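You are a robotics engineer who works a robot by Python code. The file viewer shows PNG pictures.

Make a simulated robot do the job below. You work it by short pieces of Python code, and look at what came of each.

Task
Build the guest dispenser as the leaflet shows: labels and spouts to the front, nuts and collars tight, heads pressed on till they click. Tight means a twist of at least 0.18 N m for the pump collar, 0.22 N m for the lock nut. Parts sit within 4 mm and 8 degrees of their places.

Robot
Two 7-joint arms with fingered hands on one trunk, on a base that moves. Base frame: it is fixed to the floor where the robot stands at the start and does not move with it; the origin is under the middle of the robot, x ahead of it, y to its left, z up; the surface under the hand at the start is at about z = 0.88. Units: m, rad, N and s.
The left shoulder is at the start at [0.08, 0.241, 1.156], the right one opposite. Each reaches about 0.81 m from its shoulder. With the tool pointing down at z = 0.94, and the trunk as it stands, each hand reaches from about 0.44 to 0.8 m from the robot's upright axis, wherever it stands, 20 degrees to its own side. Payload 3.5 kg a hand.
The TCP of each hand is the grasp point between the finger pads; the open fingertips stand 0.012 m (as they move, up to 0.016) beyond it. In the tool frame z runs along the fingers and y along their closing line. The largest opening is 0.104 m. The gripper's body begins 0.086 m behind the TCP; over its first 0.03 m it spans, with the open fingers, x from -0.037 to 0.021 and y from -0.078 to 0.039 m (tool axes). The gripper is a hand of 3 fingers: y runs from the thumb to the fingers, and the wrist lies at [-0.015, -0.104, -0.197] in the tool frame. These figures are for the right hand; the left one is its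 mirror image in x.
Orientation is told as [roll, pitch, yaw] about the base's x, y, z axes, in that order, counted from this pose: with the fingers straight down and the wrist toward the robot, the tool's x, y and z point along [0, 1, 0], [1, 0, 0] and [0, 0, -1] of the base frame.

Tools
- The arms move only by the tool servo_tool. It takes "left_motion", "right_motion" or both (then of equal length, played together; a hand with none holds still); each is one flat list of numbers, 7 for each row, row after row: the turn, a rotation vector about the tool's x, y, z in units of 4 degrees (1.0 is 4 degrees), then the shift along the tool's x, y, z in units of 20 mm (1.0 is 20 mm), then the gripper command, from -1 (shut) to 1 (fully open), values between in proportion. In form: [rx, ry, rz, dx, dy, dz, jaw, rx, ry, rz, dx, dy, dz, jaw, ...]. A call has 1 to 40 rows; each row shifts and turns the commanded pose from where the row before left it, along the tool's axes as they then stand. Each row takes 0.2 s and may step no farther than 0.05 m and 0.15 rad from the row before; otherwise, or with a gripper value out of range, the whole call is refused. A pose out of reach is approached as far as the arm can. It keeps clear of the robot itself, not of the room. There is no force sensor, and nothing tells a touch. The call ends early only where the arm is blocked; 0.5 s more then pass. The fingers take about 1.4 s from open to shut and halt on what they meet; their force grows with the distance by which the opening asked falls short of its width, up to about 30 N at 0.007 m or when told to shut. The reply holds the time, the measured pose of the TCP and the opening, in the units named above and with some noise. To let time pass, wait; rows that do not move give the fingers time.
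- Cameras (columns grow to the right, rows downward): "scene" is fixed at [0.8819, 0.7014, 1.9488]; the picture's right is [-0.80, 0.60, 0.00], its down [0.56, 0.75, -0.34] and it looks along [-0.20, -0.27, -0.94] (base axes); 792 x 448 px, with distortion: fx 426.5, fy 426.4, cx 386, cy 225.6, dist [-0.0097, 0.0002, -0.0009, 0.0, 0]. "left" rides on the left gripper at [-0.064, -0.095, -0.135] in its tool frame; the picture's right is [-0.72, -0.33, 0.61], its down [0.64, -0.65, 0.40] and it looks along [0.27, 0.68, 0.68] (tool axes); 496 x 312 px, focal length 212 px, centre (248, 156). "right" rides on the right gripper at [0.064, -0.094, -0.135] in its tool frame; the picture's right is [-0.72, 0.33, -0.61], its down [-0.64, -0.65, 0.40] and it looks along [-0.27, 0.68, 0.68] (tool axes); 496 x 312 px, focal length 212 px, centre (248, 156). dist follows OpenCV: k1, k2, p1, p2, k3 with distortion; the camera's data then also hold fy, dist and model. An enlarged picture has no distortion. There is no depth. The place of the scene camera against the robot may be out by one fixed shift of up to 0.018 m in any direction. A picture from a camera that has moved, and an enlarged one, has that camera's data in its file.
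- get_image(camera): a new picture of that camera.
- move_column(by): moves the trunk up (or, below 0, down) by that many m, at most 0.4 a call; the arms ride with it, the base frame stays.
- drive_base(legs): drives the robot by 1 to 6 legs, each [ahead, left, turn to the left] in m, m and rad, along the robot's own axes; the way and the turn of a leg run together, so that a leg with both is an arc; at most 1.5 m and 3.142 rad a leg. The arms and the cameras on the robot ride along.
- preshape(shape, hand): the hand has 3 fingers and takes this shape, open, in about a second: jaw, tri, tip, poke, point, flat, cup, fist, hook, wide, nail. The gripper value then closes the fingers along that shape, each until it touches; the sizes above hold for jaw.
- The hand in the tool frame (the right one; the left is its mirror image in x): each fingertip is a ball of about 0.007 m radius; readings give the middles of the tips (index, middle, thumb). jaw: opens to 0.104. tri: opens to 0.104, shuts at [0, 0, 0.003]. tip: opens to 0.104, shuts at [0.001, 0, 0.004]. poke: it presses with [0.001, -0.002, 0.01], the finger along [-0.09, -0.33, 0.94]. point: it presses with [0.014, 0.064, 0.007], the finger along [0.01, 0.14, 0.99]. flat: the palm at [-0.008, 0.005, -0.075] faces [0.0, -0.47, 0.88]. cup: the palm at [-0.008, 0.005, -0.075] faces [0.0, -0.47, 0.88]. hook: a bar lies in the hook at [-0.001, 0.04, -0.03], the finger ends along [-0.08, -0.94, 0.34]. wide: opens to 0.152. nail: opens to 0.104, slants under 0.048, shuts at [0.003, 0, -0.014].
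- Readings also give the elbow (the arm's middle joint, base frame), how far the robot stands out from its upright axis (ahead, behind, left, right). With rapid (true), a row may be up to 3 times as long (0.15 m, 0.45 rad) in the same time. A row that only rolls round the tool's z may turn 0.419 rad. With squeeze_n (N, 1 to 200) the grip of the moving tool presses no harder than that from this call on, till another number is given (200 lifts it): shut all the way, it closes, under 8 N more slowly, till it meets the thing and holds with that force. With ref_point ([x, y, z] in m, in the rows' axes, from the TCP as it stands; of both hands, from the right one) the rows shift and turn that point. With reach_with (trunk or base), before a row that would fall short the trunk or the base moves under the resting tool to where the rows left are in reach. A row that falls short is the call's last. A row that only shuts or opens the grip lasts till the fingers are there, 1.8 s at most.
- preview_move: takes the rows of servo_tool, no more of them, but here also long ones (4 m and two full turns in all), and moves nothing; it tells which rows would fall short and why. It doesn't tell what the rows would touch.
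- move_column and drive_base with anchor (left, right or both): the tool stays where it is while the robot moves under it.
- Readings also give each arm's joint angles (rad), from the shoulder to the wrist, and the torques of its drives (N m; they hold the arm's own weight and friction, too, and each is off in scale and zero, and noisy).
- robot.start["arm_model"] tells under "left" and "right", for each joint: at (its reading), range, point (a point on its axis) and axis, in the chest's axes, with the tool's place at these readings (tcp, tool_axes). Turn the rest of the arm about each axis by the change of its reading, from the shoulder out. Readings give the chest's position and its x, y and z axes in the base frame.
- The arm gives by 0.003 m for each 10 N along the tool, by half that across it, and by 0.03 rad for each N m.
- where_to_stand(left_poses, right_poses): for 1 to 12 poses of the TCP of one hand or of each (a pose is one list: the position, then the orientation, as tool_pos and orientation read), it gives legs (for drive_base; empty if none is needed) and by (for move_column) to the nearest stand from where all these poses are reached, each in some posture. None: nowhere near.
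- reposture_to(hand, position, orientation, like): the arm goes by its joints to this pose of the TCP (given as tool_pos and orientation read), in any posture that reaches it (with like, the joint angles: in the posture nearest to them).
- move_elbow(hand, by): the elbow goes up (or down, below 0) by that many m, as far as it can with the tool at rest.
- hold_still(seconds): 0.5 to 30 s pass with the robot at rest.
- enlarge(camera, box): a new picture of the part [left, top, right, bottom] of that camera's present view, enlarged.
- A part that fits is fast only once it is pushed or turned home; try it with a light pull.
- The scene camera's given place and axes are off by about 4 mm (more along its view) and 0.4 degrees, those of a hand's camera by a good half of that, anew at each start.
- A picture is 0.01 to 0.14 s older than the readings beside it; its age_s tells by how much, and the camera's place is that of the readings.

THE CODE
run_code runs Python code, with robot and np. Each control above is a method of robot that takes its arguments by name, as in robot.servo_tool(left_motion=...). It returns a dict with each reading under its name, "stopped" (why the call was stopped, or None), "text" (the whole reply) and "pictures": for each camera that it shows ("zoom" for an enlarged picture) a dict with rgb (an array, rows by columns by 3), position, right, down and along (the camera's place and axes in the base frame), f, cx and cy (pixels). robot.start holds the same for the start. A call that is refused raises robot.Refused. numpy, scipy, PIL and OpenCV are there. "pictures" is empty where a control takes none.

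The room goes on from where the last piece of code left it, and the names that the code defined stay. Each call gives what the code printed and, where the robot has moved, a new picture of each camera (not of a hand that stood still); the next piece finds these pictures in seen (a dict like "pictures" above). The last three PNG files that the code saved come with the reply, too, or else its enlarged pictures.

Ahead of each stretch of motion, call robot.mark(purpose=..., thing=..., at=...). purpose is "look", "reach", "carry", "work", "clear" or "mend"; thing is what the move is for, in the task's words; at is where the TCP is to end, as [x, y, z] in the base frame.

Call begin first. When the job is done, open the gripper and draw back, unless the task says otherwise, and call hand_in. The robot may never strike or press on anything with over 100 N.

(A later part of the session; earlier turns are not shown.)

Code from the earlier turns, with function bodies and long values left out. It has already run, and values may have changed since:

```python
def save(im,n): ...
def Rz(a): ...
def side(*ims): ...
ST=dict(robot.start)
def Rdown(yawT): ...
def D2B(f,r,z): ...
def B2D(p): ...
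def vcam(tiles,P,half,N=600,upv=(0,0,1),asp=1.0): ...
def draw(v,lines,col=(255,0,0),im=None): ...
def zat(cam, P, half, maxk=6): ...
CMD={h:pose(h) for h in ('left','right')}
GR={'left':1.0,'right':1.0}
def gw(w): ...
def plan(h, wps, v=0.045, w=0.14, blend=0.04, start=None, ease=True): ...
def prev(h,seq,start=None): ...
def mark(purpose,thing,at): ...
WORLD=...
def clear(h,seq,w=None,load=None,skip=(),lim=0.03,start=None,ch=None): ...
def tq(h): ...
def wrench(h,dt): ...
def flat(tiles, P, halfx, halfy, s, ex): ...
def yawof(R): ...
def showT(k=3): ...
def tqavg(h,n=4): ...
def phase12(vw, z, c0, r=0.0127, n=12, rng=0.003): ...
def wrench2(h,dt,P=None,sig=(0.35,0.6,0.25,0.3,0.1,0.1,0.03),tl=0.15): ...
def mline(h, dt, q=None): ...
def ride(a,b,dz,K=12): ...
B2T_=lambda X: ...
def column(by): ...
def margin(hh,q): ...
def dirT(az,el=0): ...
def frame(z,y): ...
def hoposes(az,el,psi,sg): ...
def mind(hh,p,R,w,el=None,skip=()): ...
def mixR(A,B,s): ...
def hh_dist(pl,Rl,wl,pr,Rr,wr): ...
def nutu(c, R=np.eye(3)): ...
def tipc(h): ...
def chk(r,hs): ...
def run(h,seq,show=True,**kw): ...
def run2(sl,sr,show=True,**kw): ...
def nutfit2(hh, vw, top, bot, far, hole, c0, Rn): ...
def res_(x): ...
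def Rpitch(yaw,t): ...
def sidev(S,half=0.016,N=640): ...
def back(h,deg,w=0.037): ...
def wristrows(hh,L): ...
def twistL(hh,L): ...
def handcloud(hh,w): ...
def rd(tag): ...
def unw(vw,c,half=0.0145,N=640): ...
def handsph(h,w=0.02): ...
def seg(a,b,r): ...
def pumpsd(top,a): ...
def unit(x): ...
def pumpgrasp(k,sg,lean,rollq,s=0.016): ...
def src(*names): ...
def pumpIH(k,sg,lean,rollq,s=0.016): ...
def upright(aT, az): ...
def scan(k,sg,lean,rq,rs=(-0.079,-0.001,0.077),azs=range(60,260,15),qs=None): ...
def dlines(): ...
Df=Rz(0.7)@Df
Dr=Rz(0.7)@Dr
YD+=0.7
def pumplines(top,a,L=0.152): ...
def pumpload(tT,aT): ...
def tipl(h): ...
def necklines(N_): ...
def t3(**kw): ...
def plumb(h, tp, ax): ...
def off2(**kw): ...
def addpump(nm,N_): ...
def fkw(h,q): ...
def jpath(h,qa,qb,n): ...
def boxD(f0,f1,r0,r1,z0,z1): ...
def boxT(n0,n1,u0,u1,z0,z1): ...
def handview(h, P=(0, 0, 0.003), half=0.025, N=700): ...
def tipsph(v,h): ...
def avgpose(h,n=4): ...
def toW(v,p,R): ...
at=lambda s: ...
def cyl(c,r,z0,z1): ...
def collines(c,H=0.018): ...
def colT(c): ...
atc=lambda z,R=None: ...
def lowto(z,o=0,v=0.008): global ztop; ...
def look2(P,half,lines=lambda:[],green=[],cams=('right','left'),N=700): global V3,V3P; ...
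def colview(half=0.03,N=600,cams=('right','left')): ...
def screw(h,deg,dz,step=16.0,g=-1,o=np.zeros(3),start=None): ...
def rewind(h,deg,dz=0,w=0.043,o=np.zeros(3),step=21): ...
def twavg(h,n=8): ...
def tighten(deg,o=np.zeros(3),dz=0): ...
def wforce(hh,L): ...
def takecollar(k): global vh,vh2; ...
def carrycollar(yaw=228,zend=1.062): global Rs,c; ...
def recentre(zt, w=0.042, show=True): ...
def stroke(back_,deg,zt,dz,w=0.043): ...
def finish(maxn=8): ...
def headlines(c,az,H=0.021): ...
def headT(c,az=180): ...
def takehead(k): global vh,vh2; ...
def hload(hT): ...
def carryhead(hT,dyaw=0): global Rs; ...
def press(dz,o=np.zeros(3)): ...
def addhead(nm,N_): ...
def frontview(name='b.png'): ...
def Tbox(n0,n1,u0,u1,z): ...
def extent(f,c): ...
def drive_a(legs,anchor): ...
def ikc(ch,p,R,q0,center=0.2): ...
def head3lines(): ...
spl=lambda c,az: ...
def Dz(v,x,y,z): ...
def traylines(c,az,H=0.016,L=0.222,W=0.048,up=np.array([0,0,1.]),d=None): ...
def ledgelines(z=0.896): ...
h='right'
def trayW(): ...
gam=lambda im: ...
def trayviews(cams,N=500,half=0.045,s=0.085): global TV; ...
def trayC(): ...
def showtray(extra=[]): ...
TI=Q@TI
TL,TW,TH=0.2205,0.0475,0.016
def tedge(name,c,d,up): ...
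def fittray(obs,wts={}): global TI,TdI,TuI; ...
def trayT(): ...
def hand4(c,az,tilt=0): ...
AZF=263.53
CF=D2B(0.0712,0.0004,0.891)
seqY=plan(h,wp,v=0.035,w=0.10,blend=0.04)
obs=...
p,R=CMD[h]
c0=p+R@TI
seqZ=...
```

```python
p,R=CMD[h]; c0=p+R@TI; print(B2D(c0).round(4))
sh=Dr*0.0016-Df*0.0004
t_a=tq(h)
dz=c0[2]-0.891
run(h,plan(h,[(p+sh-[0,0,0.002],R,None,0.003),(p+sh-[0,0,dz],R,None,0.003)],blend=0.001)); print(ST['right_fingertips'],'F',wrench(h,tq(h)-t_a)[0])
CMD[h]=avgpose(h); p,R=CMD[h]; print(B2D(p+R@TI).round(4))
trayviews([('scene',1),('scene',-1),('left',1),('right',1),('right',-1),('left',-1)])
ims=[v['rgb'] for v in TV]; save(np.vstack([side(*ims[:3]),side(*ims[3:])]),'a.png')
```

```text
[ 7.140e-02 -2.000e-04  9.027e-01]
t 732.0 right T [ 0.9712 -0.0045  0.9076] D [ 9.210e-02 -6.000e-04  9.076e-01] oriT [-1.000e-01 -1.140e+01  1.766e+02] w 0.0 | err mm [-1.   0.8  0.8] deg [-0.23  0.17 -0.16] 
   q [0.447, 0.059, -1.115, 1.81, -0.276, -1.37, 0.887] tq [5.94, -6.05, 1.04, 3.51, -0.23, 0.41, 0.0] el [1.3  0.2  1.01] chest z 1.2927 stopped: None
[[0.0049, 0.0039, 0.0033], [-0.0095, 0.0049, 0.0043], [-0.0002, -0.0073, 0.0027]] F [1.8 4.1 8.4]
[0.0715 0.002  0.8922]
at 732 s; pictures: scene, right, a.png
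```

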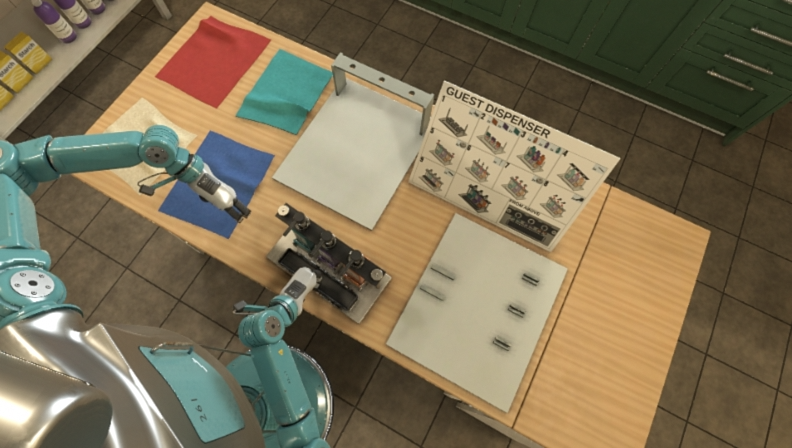

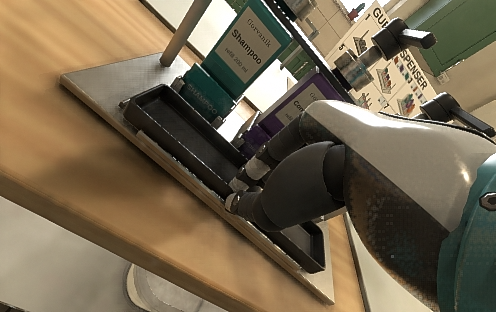

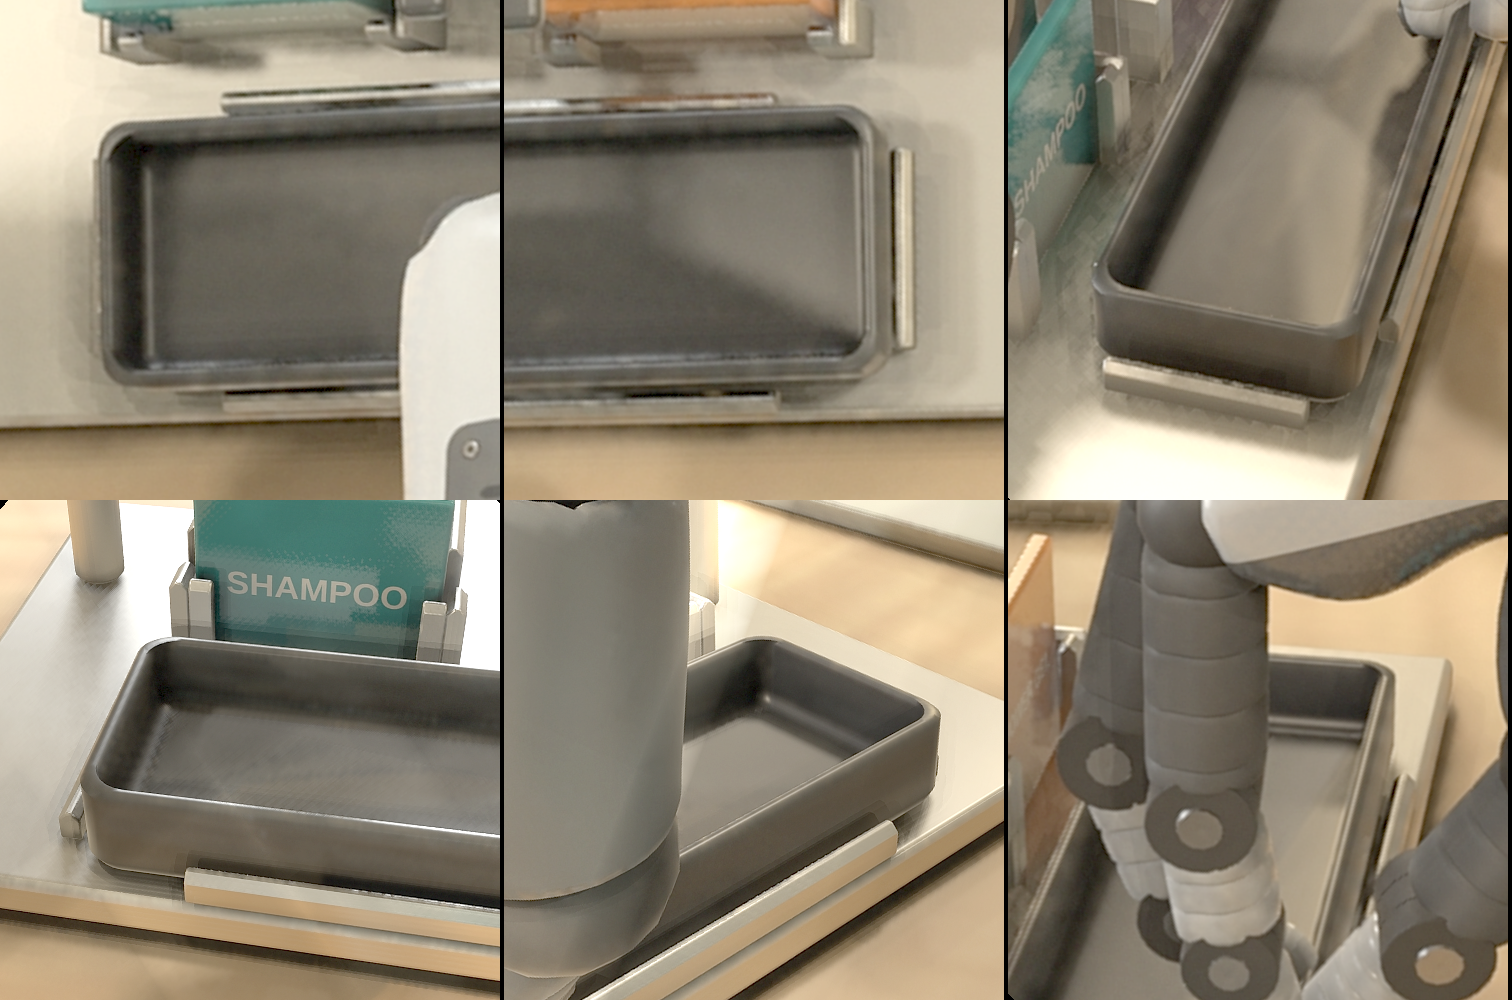

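```python
p,R=CMD[h]; pend=D2B(0.17,0.13,1.0)
mark('clear','drip tray',pend)
WORLD['tray']=lambda P:np.full(len(P),1.0)
seqE=plan(h,[(p+[0,0,0.04]+Df*0.003,R,gw(0.018),0.015),(pend,Rdown(YD+15)@Rdown(YD+3.5).T@R,1.0,0.03)],blend=0.015,start=(p,R))
g0=GR[h]; GR[h]=gw(0.018); seqE=plan(h,[(p+[0,0,0.04]+Df*0.003,R,gw(0.018),0.015),(pend,Rz(12)@R,1.0,0.03)],blend=0.015); GR[h]=g0
clear(h,seqE,lim=0.03); r=prev(h,seqE)
assert 'every row is in reach' in r['text']
run(h,[(p,R,gw(0.018))],show=False); print(ST['right_fingertips'])
run(h,seqE); CMD[h]=avgpose(h)
P=D2B(0.04,0,0.97); va=vcam(zat('right',P,0.16),P,0.16,1000); save(va['rgb'],'a.png')
P=D2B(0.045,0,0.90); v=flat(zat('scene',P,0.17),P-Dr*0.015,0.19,0.085,0.00025,Dr); save(draw(v,traylines(CF,AZF,L=TL,W=TW)[:1],im=np.clip((v['rgb']/255.)**0.7*280,0,255).astype(np.uint8)),'b.png')
```

```text
clear: {'table': (15, 1, 'z0.00'), 'plate': (6, 1, 'z0.00'), 'tags': (19, 1, 'z-0.02'), 'head_purple': (27, 3, 'z-0.10')} wrist dist 0.25..0.40 rows 9
9 rows: every row is in reach
right fingertips at the last pose, as now bent (base frame): [[0.919, 0.538, 0.996], [0.91, 0.55, 0.996], [0.926, 0.549, 0.995]]
[[0.0056, 0.0159, 0.0041], [-0.0098, 0.0159, 0.0039], [-0.0003, -0.0198, 0.002]]
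t 735.5 right T [1.0629 0.1148 0.9979] D [0.1689 0.1287 0.9979] oriT [  -0.3  -11.2 -171.3] w 0.0918 | err mm [-1.2 -1.2 -2.1] deg [ 0.22 -0.06  0.05] 
   q [0.407, 0.571, -0.866, 2.471, 0.18, -1.464, 0.656] tq [6.89, 0.76, 2.1, 4.19, -0.33, 0.56, 0.06] el [1.37 0.34 1.04] chest z 1.2926 stopped: None
at 736 s; pictures: scene, right, a.png, b.png
```

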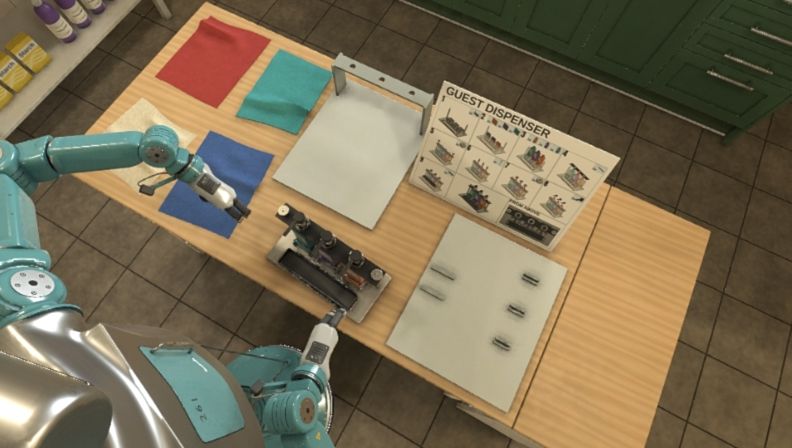

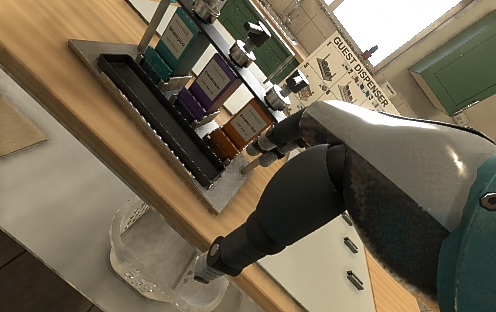

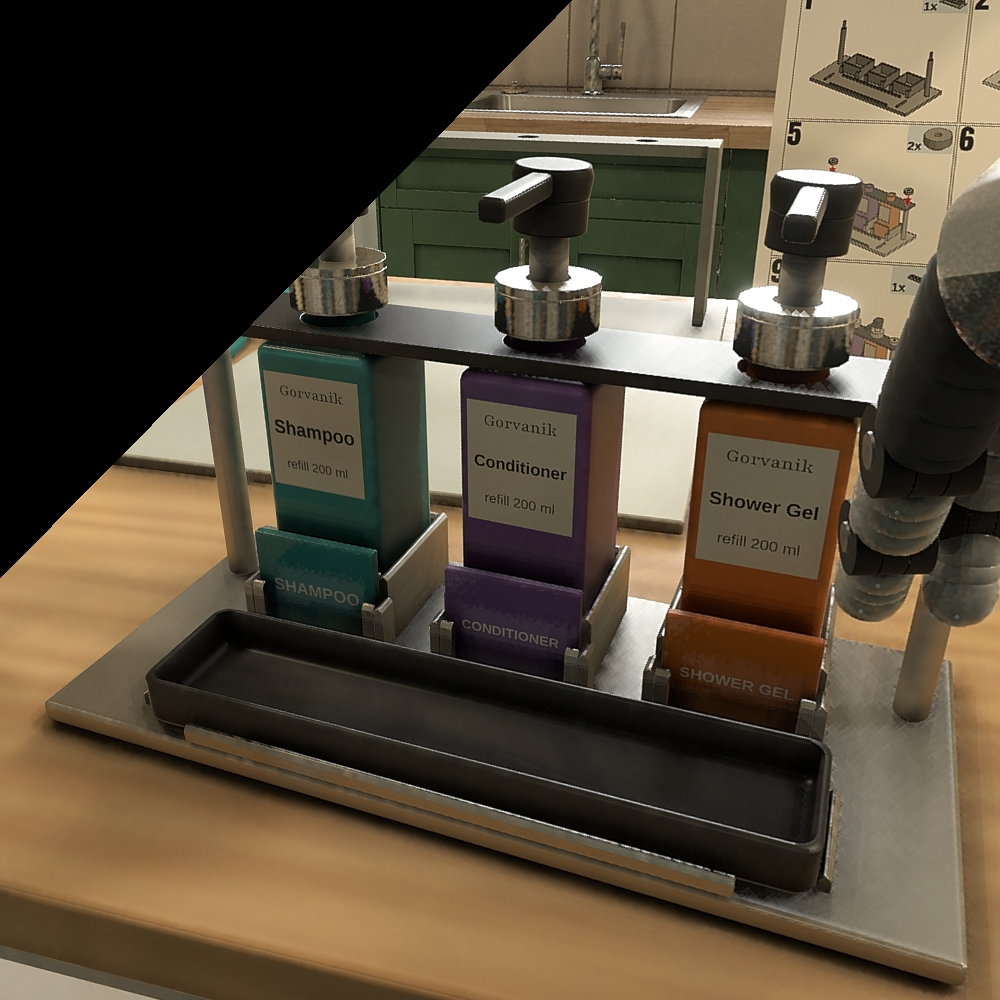

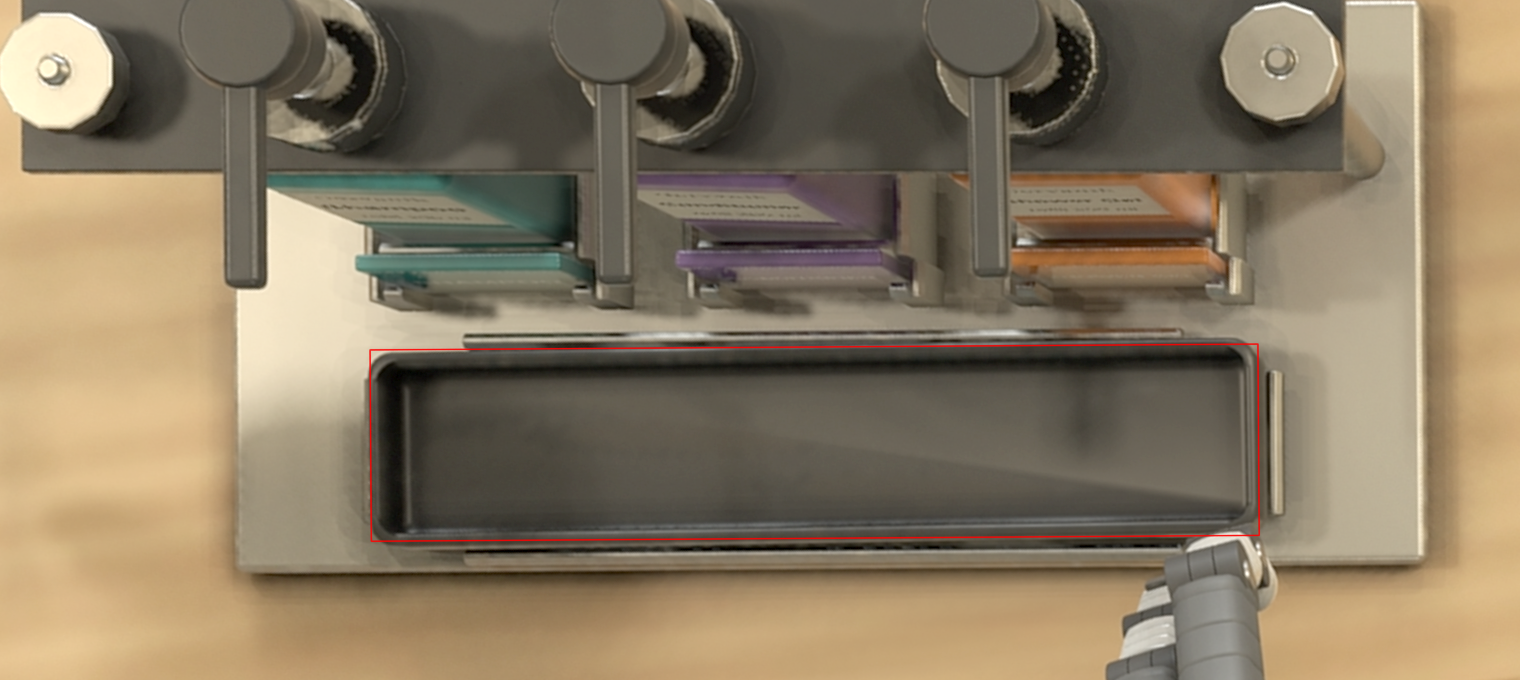

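```python
P=D2B(0.06,-0.09,0.90); va=vcam(zat('left',P,0.055),P,0.055,700); va['rgb']=gam(va['rgb'])
P=D2B(0.06,0.09,0.90); vb=vcam(zat('right',P,0.055),P,0.055,700); vb['rgb']=gam(vb['rgb'])
L=traylines(CF,AZF,L=TL,W=TW)[:1]
save(side(draw(va,L),draw(vb,L)),'a.png')
s0=robot.start['pictures']['scene']['rgb']; s1=robot.get_image(camera='scene')['pictures']['scene']['rgb']
save(np.hstack([s0,s1]),'b.png')
P=D2B(0,0,1.03); vc=vcam(zat('left',P,0.09),P,0.09,800); save(vc['rgb'],'c.png')
```

```text
at 736 s; pictures: a.png, b.png, c.png
```

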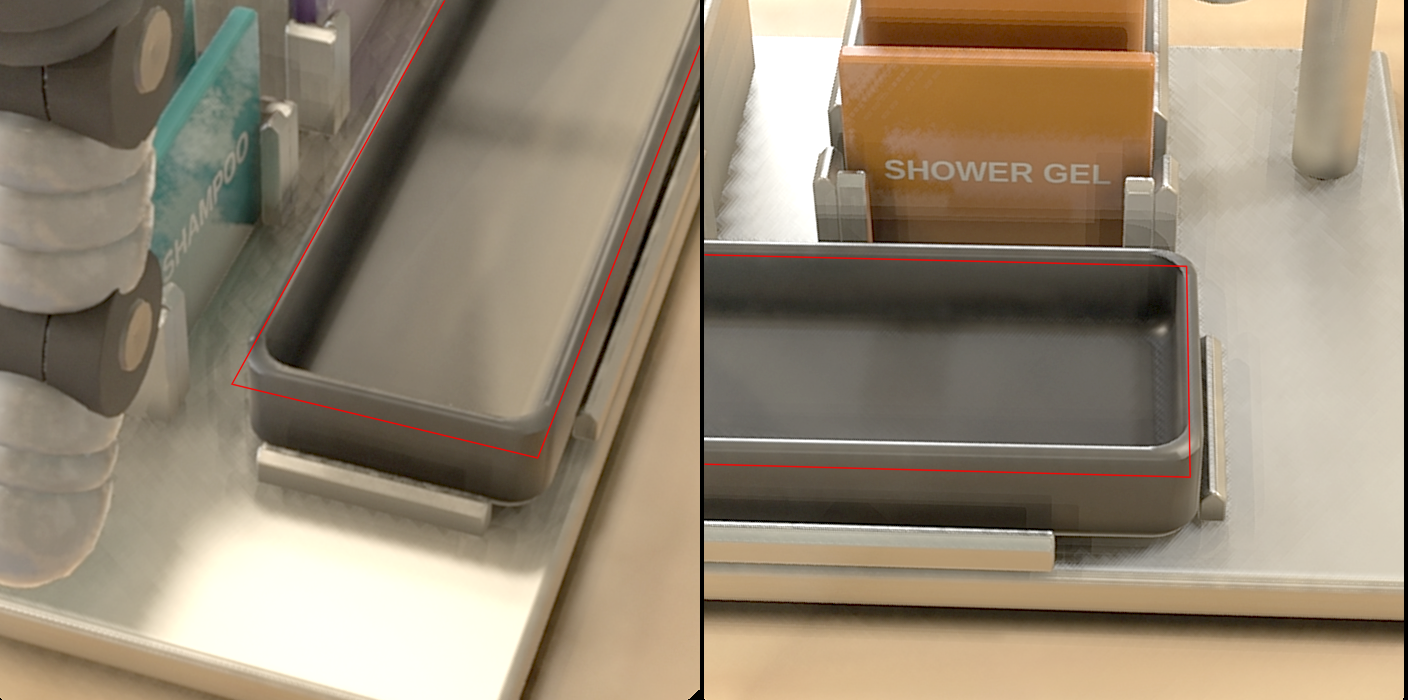

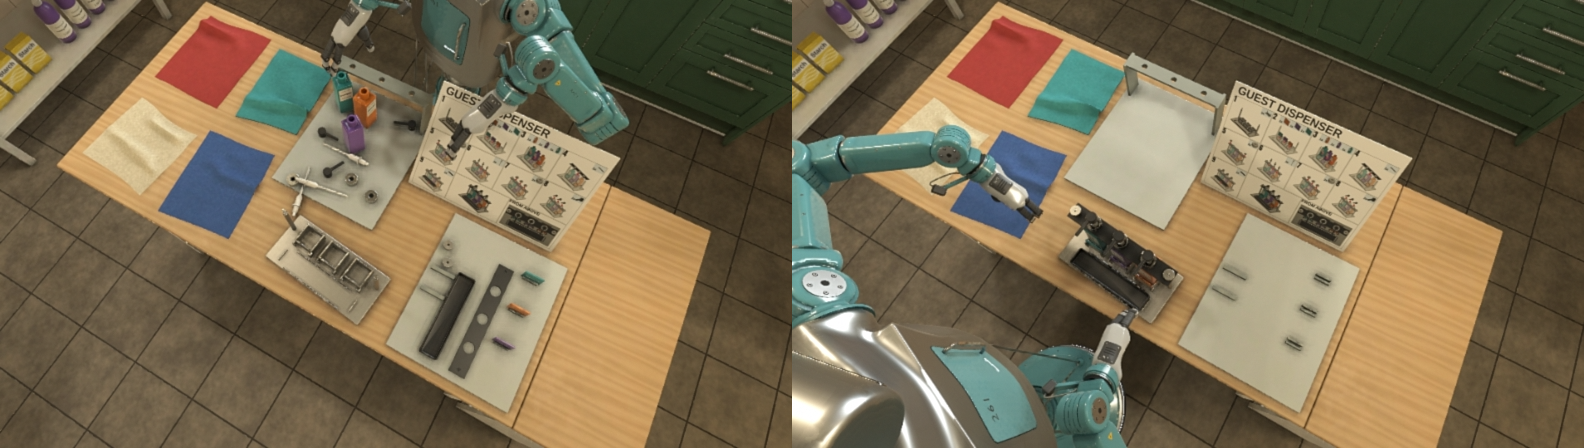

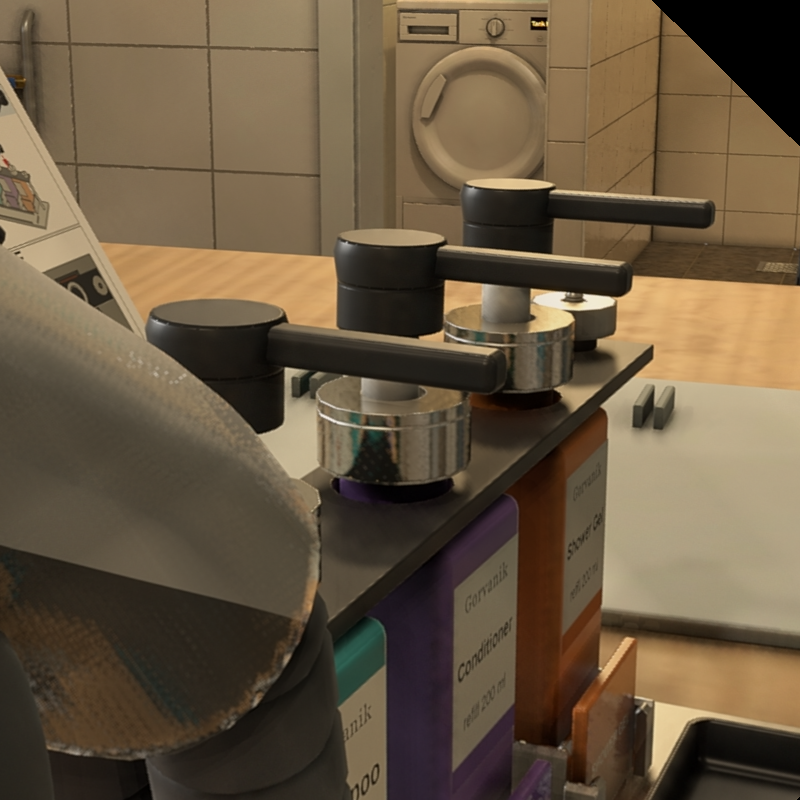

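```python
ex=ledgelines(0.897)+ledgelines(0.891)
save(side(draw(va,traylines(CF,AZF,L=TL,W=TW),im=draw(va,ex,(0,255,0))),draw(vb,traylines(CF,AZF,L=TL,W=TW),im=draw(vb,ex,(0,255,0)))),'a.png')
# heights from the right camera, taking f from the scene camera's top view
def zatf(v,x,y,f):
    ray=v['along']+v['right']*(x-v['cx'])/v['f']+v['down']*(y-v['cy'])/v['f']; o=v['position']; s=(f-B2D(o)[0])/(ray@Df); return B2D(o+ray*s).round(4)
print('rail front foot',zatf(vb,1000-704,569,0.0992),'plate edge top',zatf(vb,1000-704,585,0.1035))
print('tray front foot',zatf(vb,1100-704,537,0.0935),'front rim',zatf(vb,1100-704,446,0.0925),'rear rim',zatf(vb,1100-704,248,0.0475))
print('ledge front foot',zatf(vb,1212-704,520,0.088),'ledge rear top',zatf(vb,1212-704,336,0.0523))
```

```text
rail front foot [0.0992 0.0839 0.8918] plate edge top [0.1035 0.0842 0.8931]
tray front foot [0.0935 0.0983 0.8932] front rim [0.0925 0.098  0.9108] rear rim [0.0475 0.0967 0.9108]
ledge front foot [0.088  0.1148 0.8919] ledge rear top [0.0523 0.115  0.8972]
at 736 s; pictures: a.png
```

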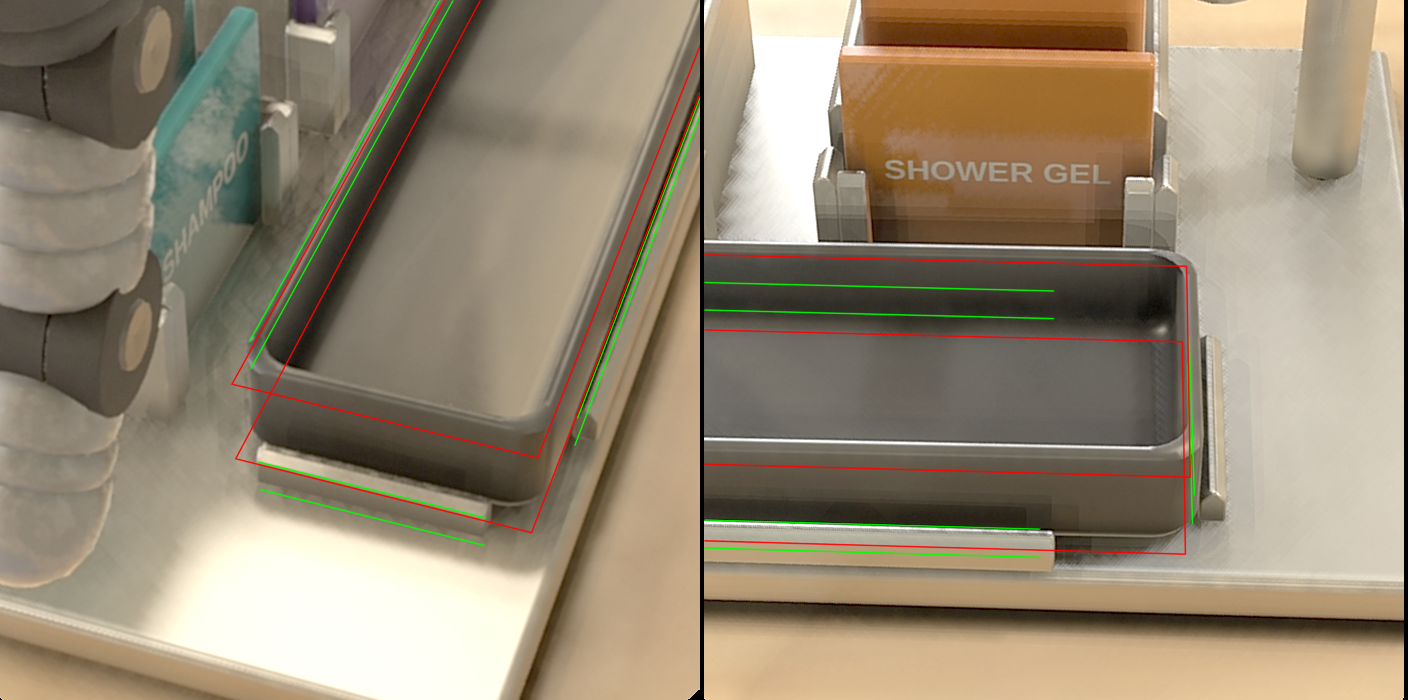

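```python
for hh in CMD: CMD[hh]=avgpose(hh)
pl_,Rl_=CMD['left']; pr_,Rr_=CMD['right']
sl=plan('left',[(pl_-Dr*0.08+[0,0,0.03],Rl_,1.0)],v=0.022); sr=plan('right',[(pr_+Dr*0.12+[0,0,0.01],Rr_,1.0)],v=0.028)
clear('left',sl,lim=0.08,skip=('tray',)); clear('right',sr,lim=0.08,skip=('tray',))
r1=prev('left',sl); r2=prev('right',sr)
assert 'every row is in reach' in r1['text'] and 'every row is in reach' in r2['text']
mark('clear','guest dispenser',sr[-1][0])
run2(sl,sr)
P=D2B(0.03,0,0.96); v=vcam(zat('scene',P,0.17),P,0.17,900,upv=-Df); save(v['rgb'],'a.png')
```

```text
clear: {'postL': (71, 1, 'z-0.04'), 'bar': (60, 1, 'z-0.02'), 'nutL': (63, 1, 'z-0.04')} wrist dist 0.37..0.39 rows 5
clear: {'bar': (79, 1, 'z-0.01'), 'head_orange': (64, 1, 'z-0.03')} wrist dist 0.24..0.25 rows 6
5 rows: every row is in reach
left fingertips at the last pose, as now bent (base frame): [[0.96, 0.11, 1.027], [0.944, 0.103, 1.027], [0.975, 0.059, 1.027]]
6 rows: every row is in reach
right fingertips at the last pose, as now bent (base frame): [[0.841, 0.624, 1.016], [0.83, 0.637, 1.016], [0.933, 0.691, 0.995]]
t 737.4 left T [ 0.9119 -0.3249  1.0309] D [ 0.0714 -0.3259  1.0309] oriT [-0.5 -0.2 91.4] w 0.0971 | err mm [ 0.2 -0.6  0.6] deg [ 0.09  0.04 -0.01] 
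   q [0.579, 1.62, -0.757, 1.874, 2.157, -1.0, -1.183] tq [5.28, 13.23, 7.77, -0.04, 0.66, 0.04, 0.09] el [ 1.13 -0.56  1.3 ] chest z 1.2926 stopped: None
t 737.4 right T [1.0795 0.2332 1.0099] D [0.1713 0.2483 1.0099] oriT [  -0.3  -11.2 -171.4] w 0.104 | err mm [ 1.6 -0.8  1.2] deg [ 0.06 -0.03 -0.02] 
   q [0.284, 1.035, -0.545, 2.464, 0.562, -1.087, 0.606] tq [5.54, 8.31, 3.74, 3.59, -0.25, 0.65, 0.02] el [1.45 0.43 1.13] chest z 1.2926 stopped: None
at 738 s; pictures: scene, right, left, a.png
```

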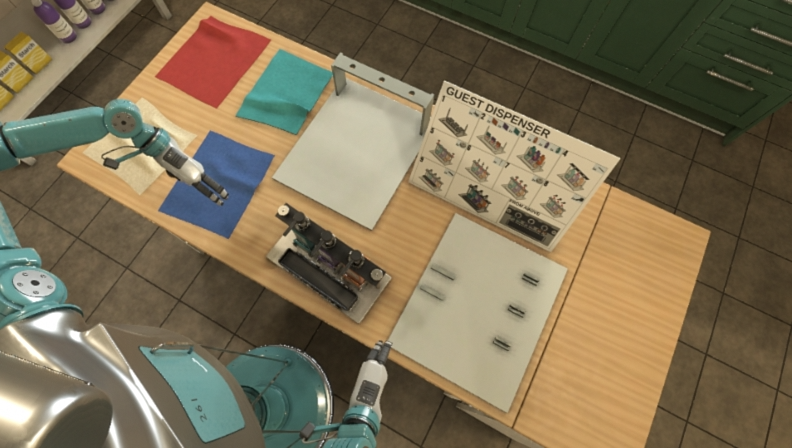

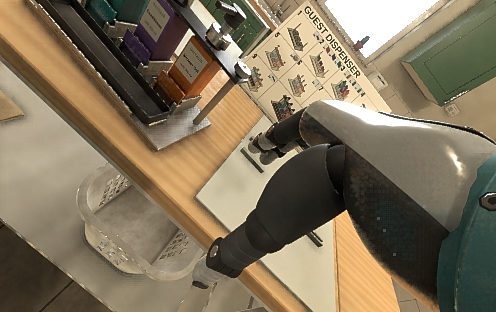

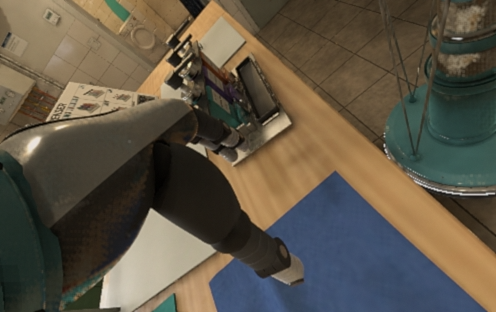

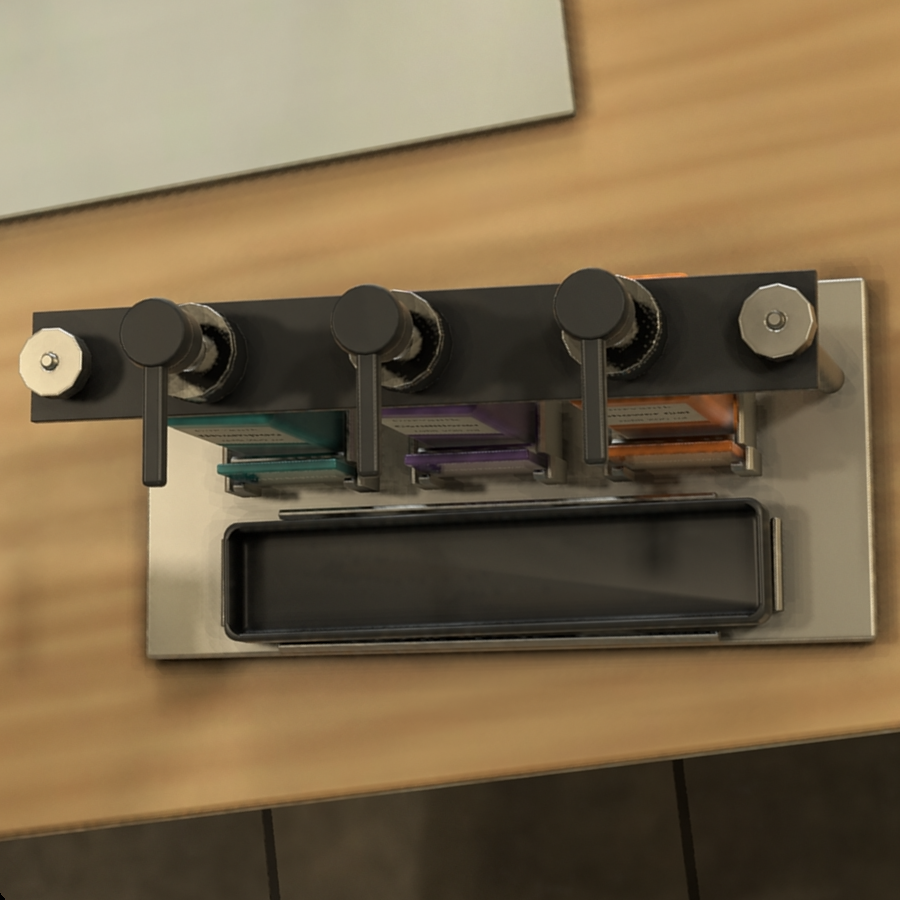

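Request:
hand_in()

```text
Handed in.
```

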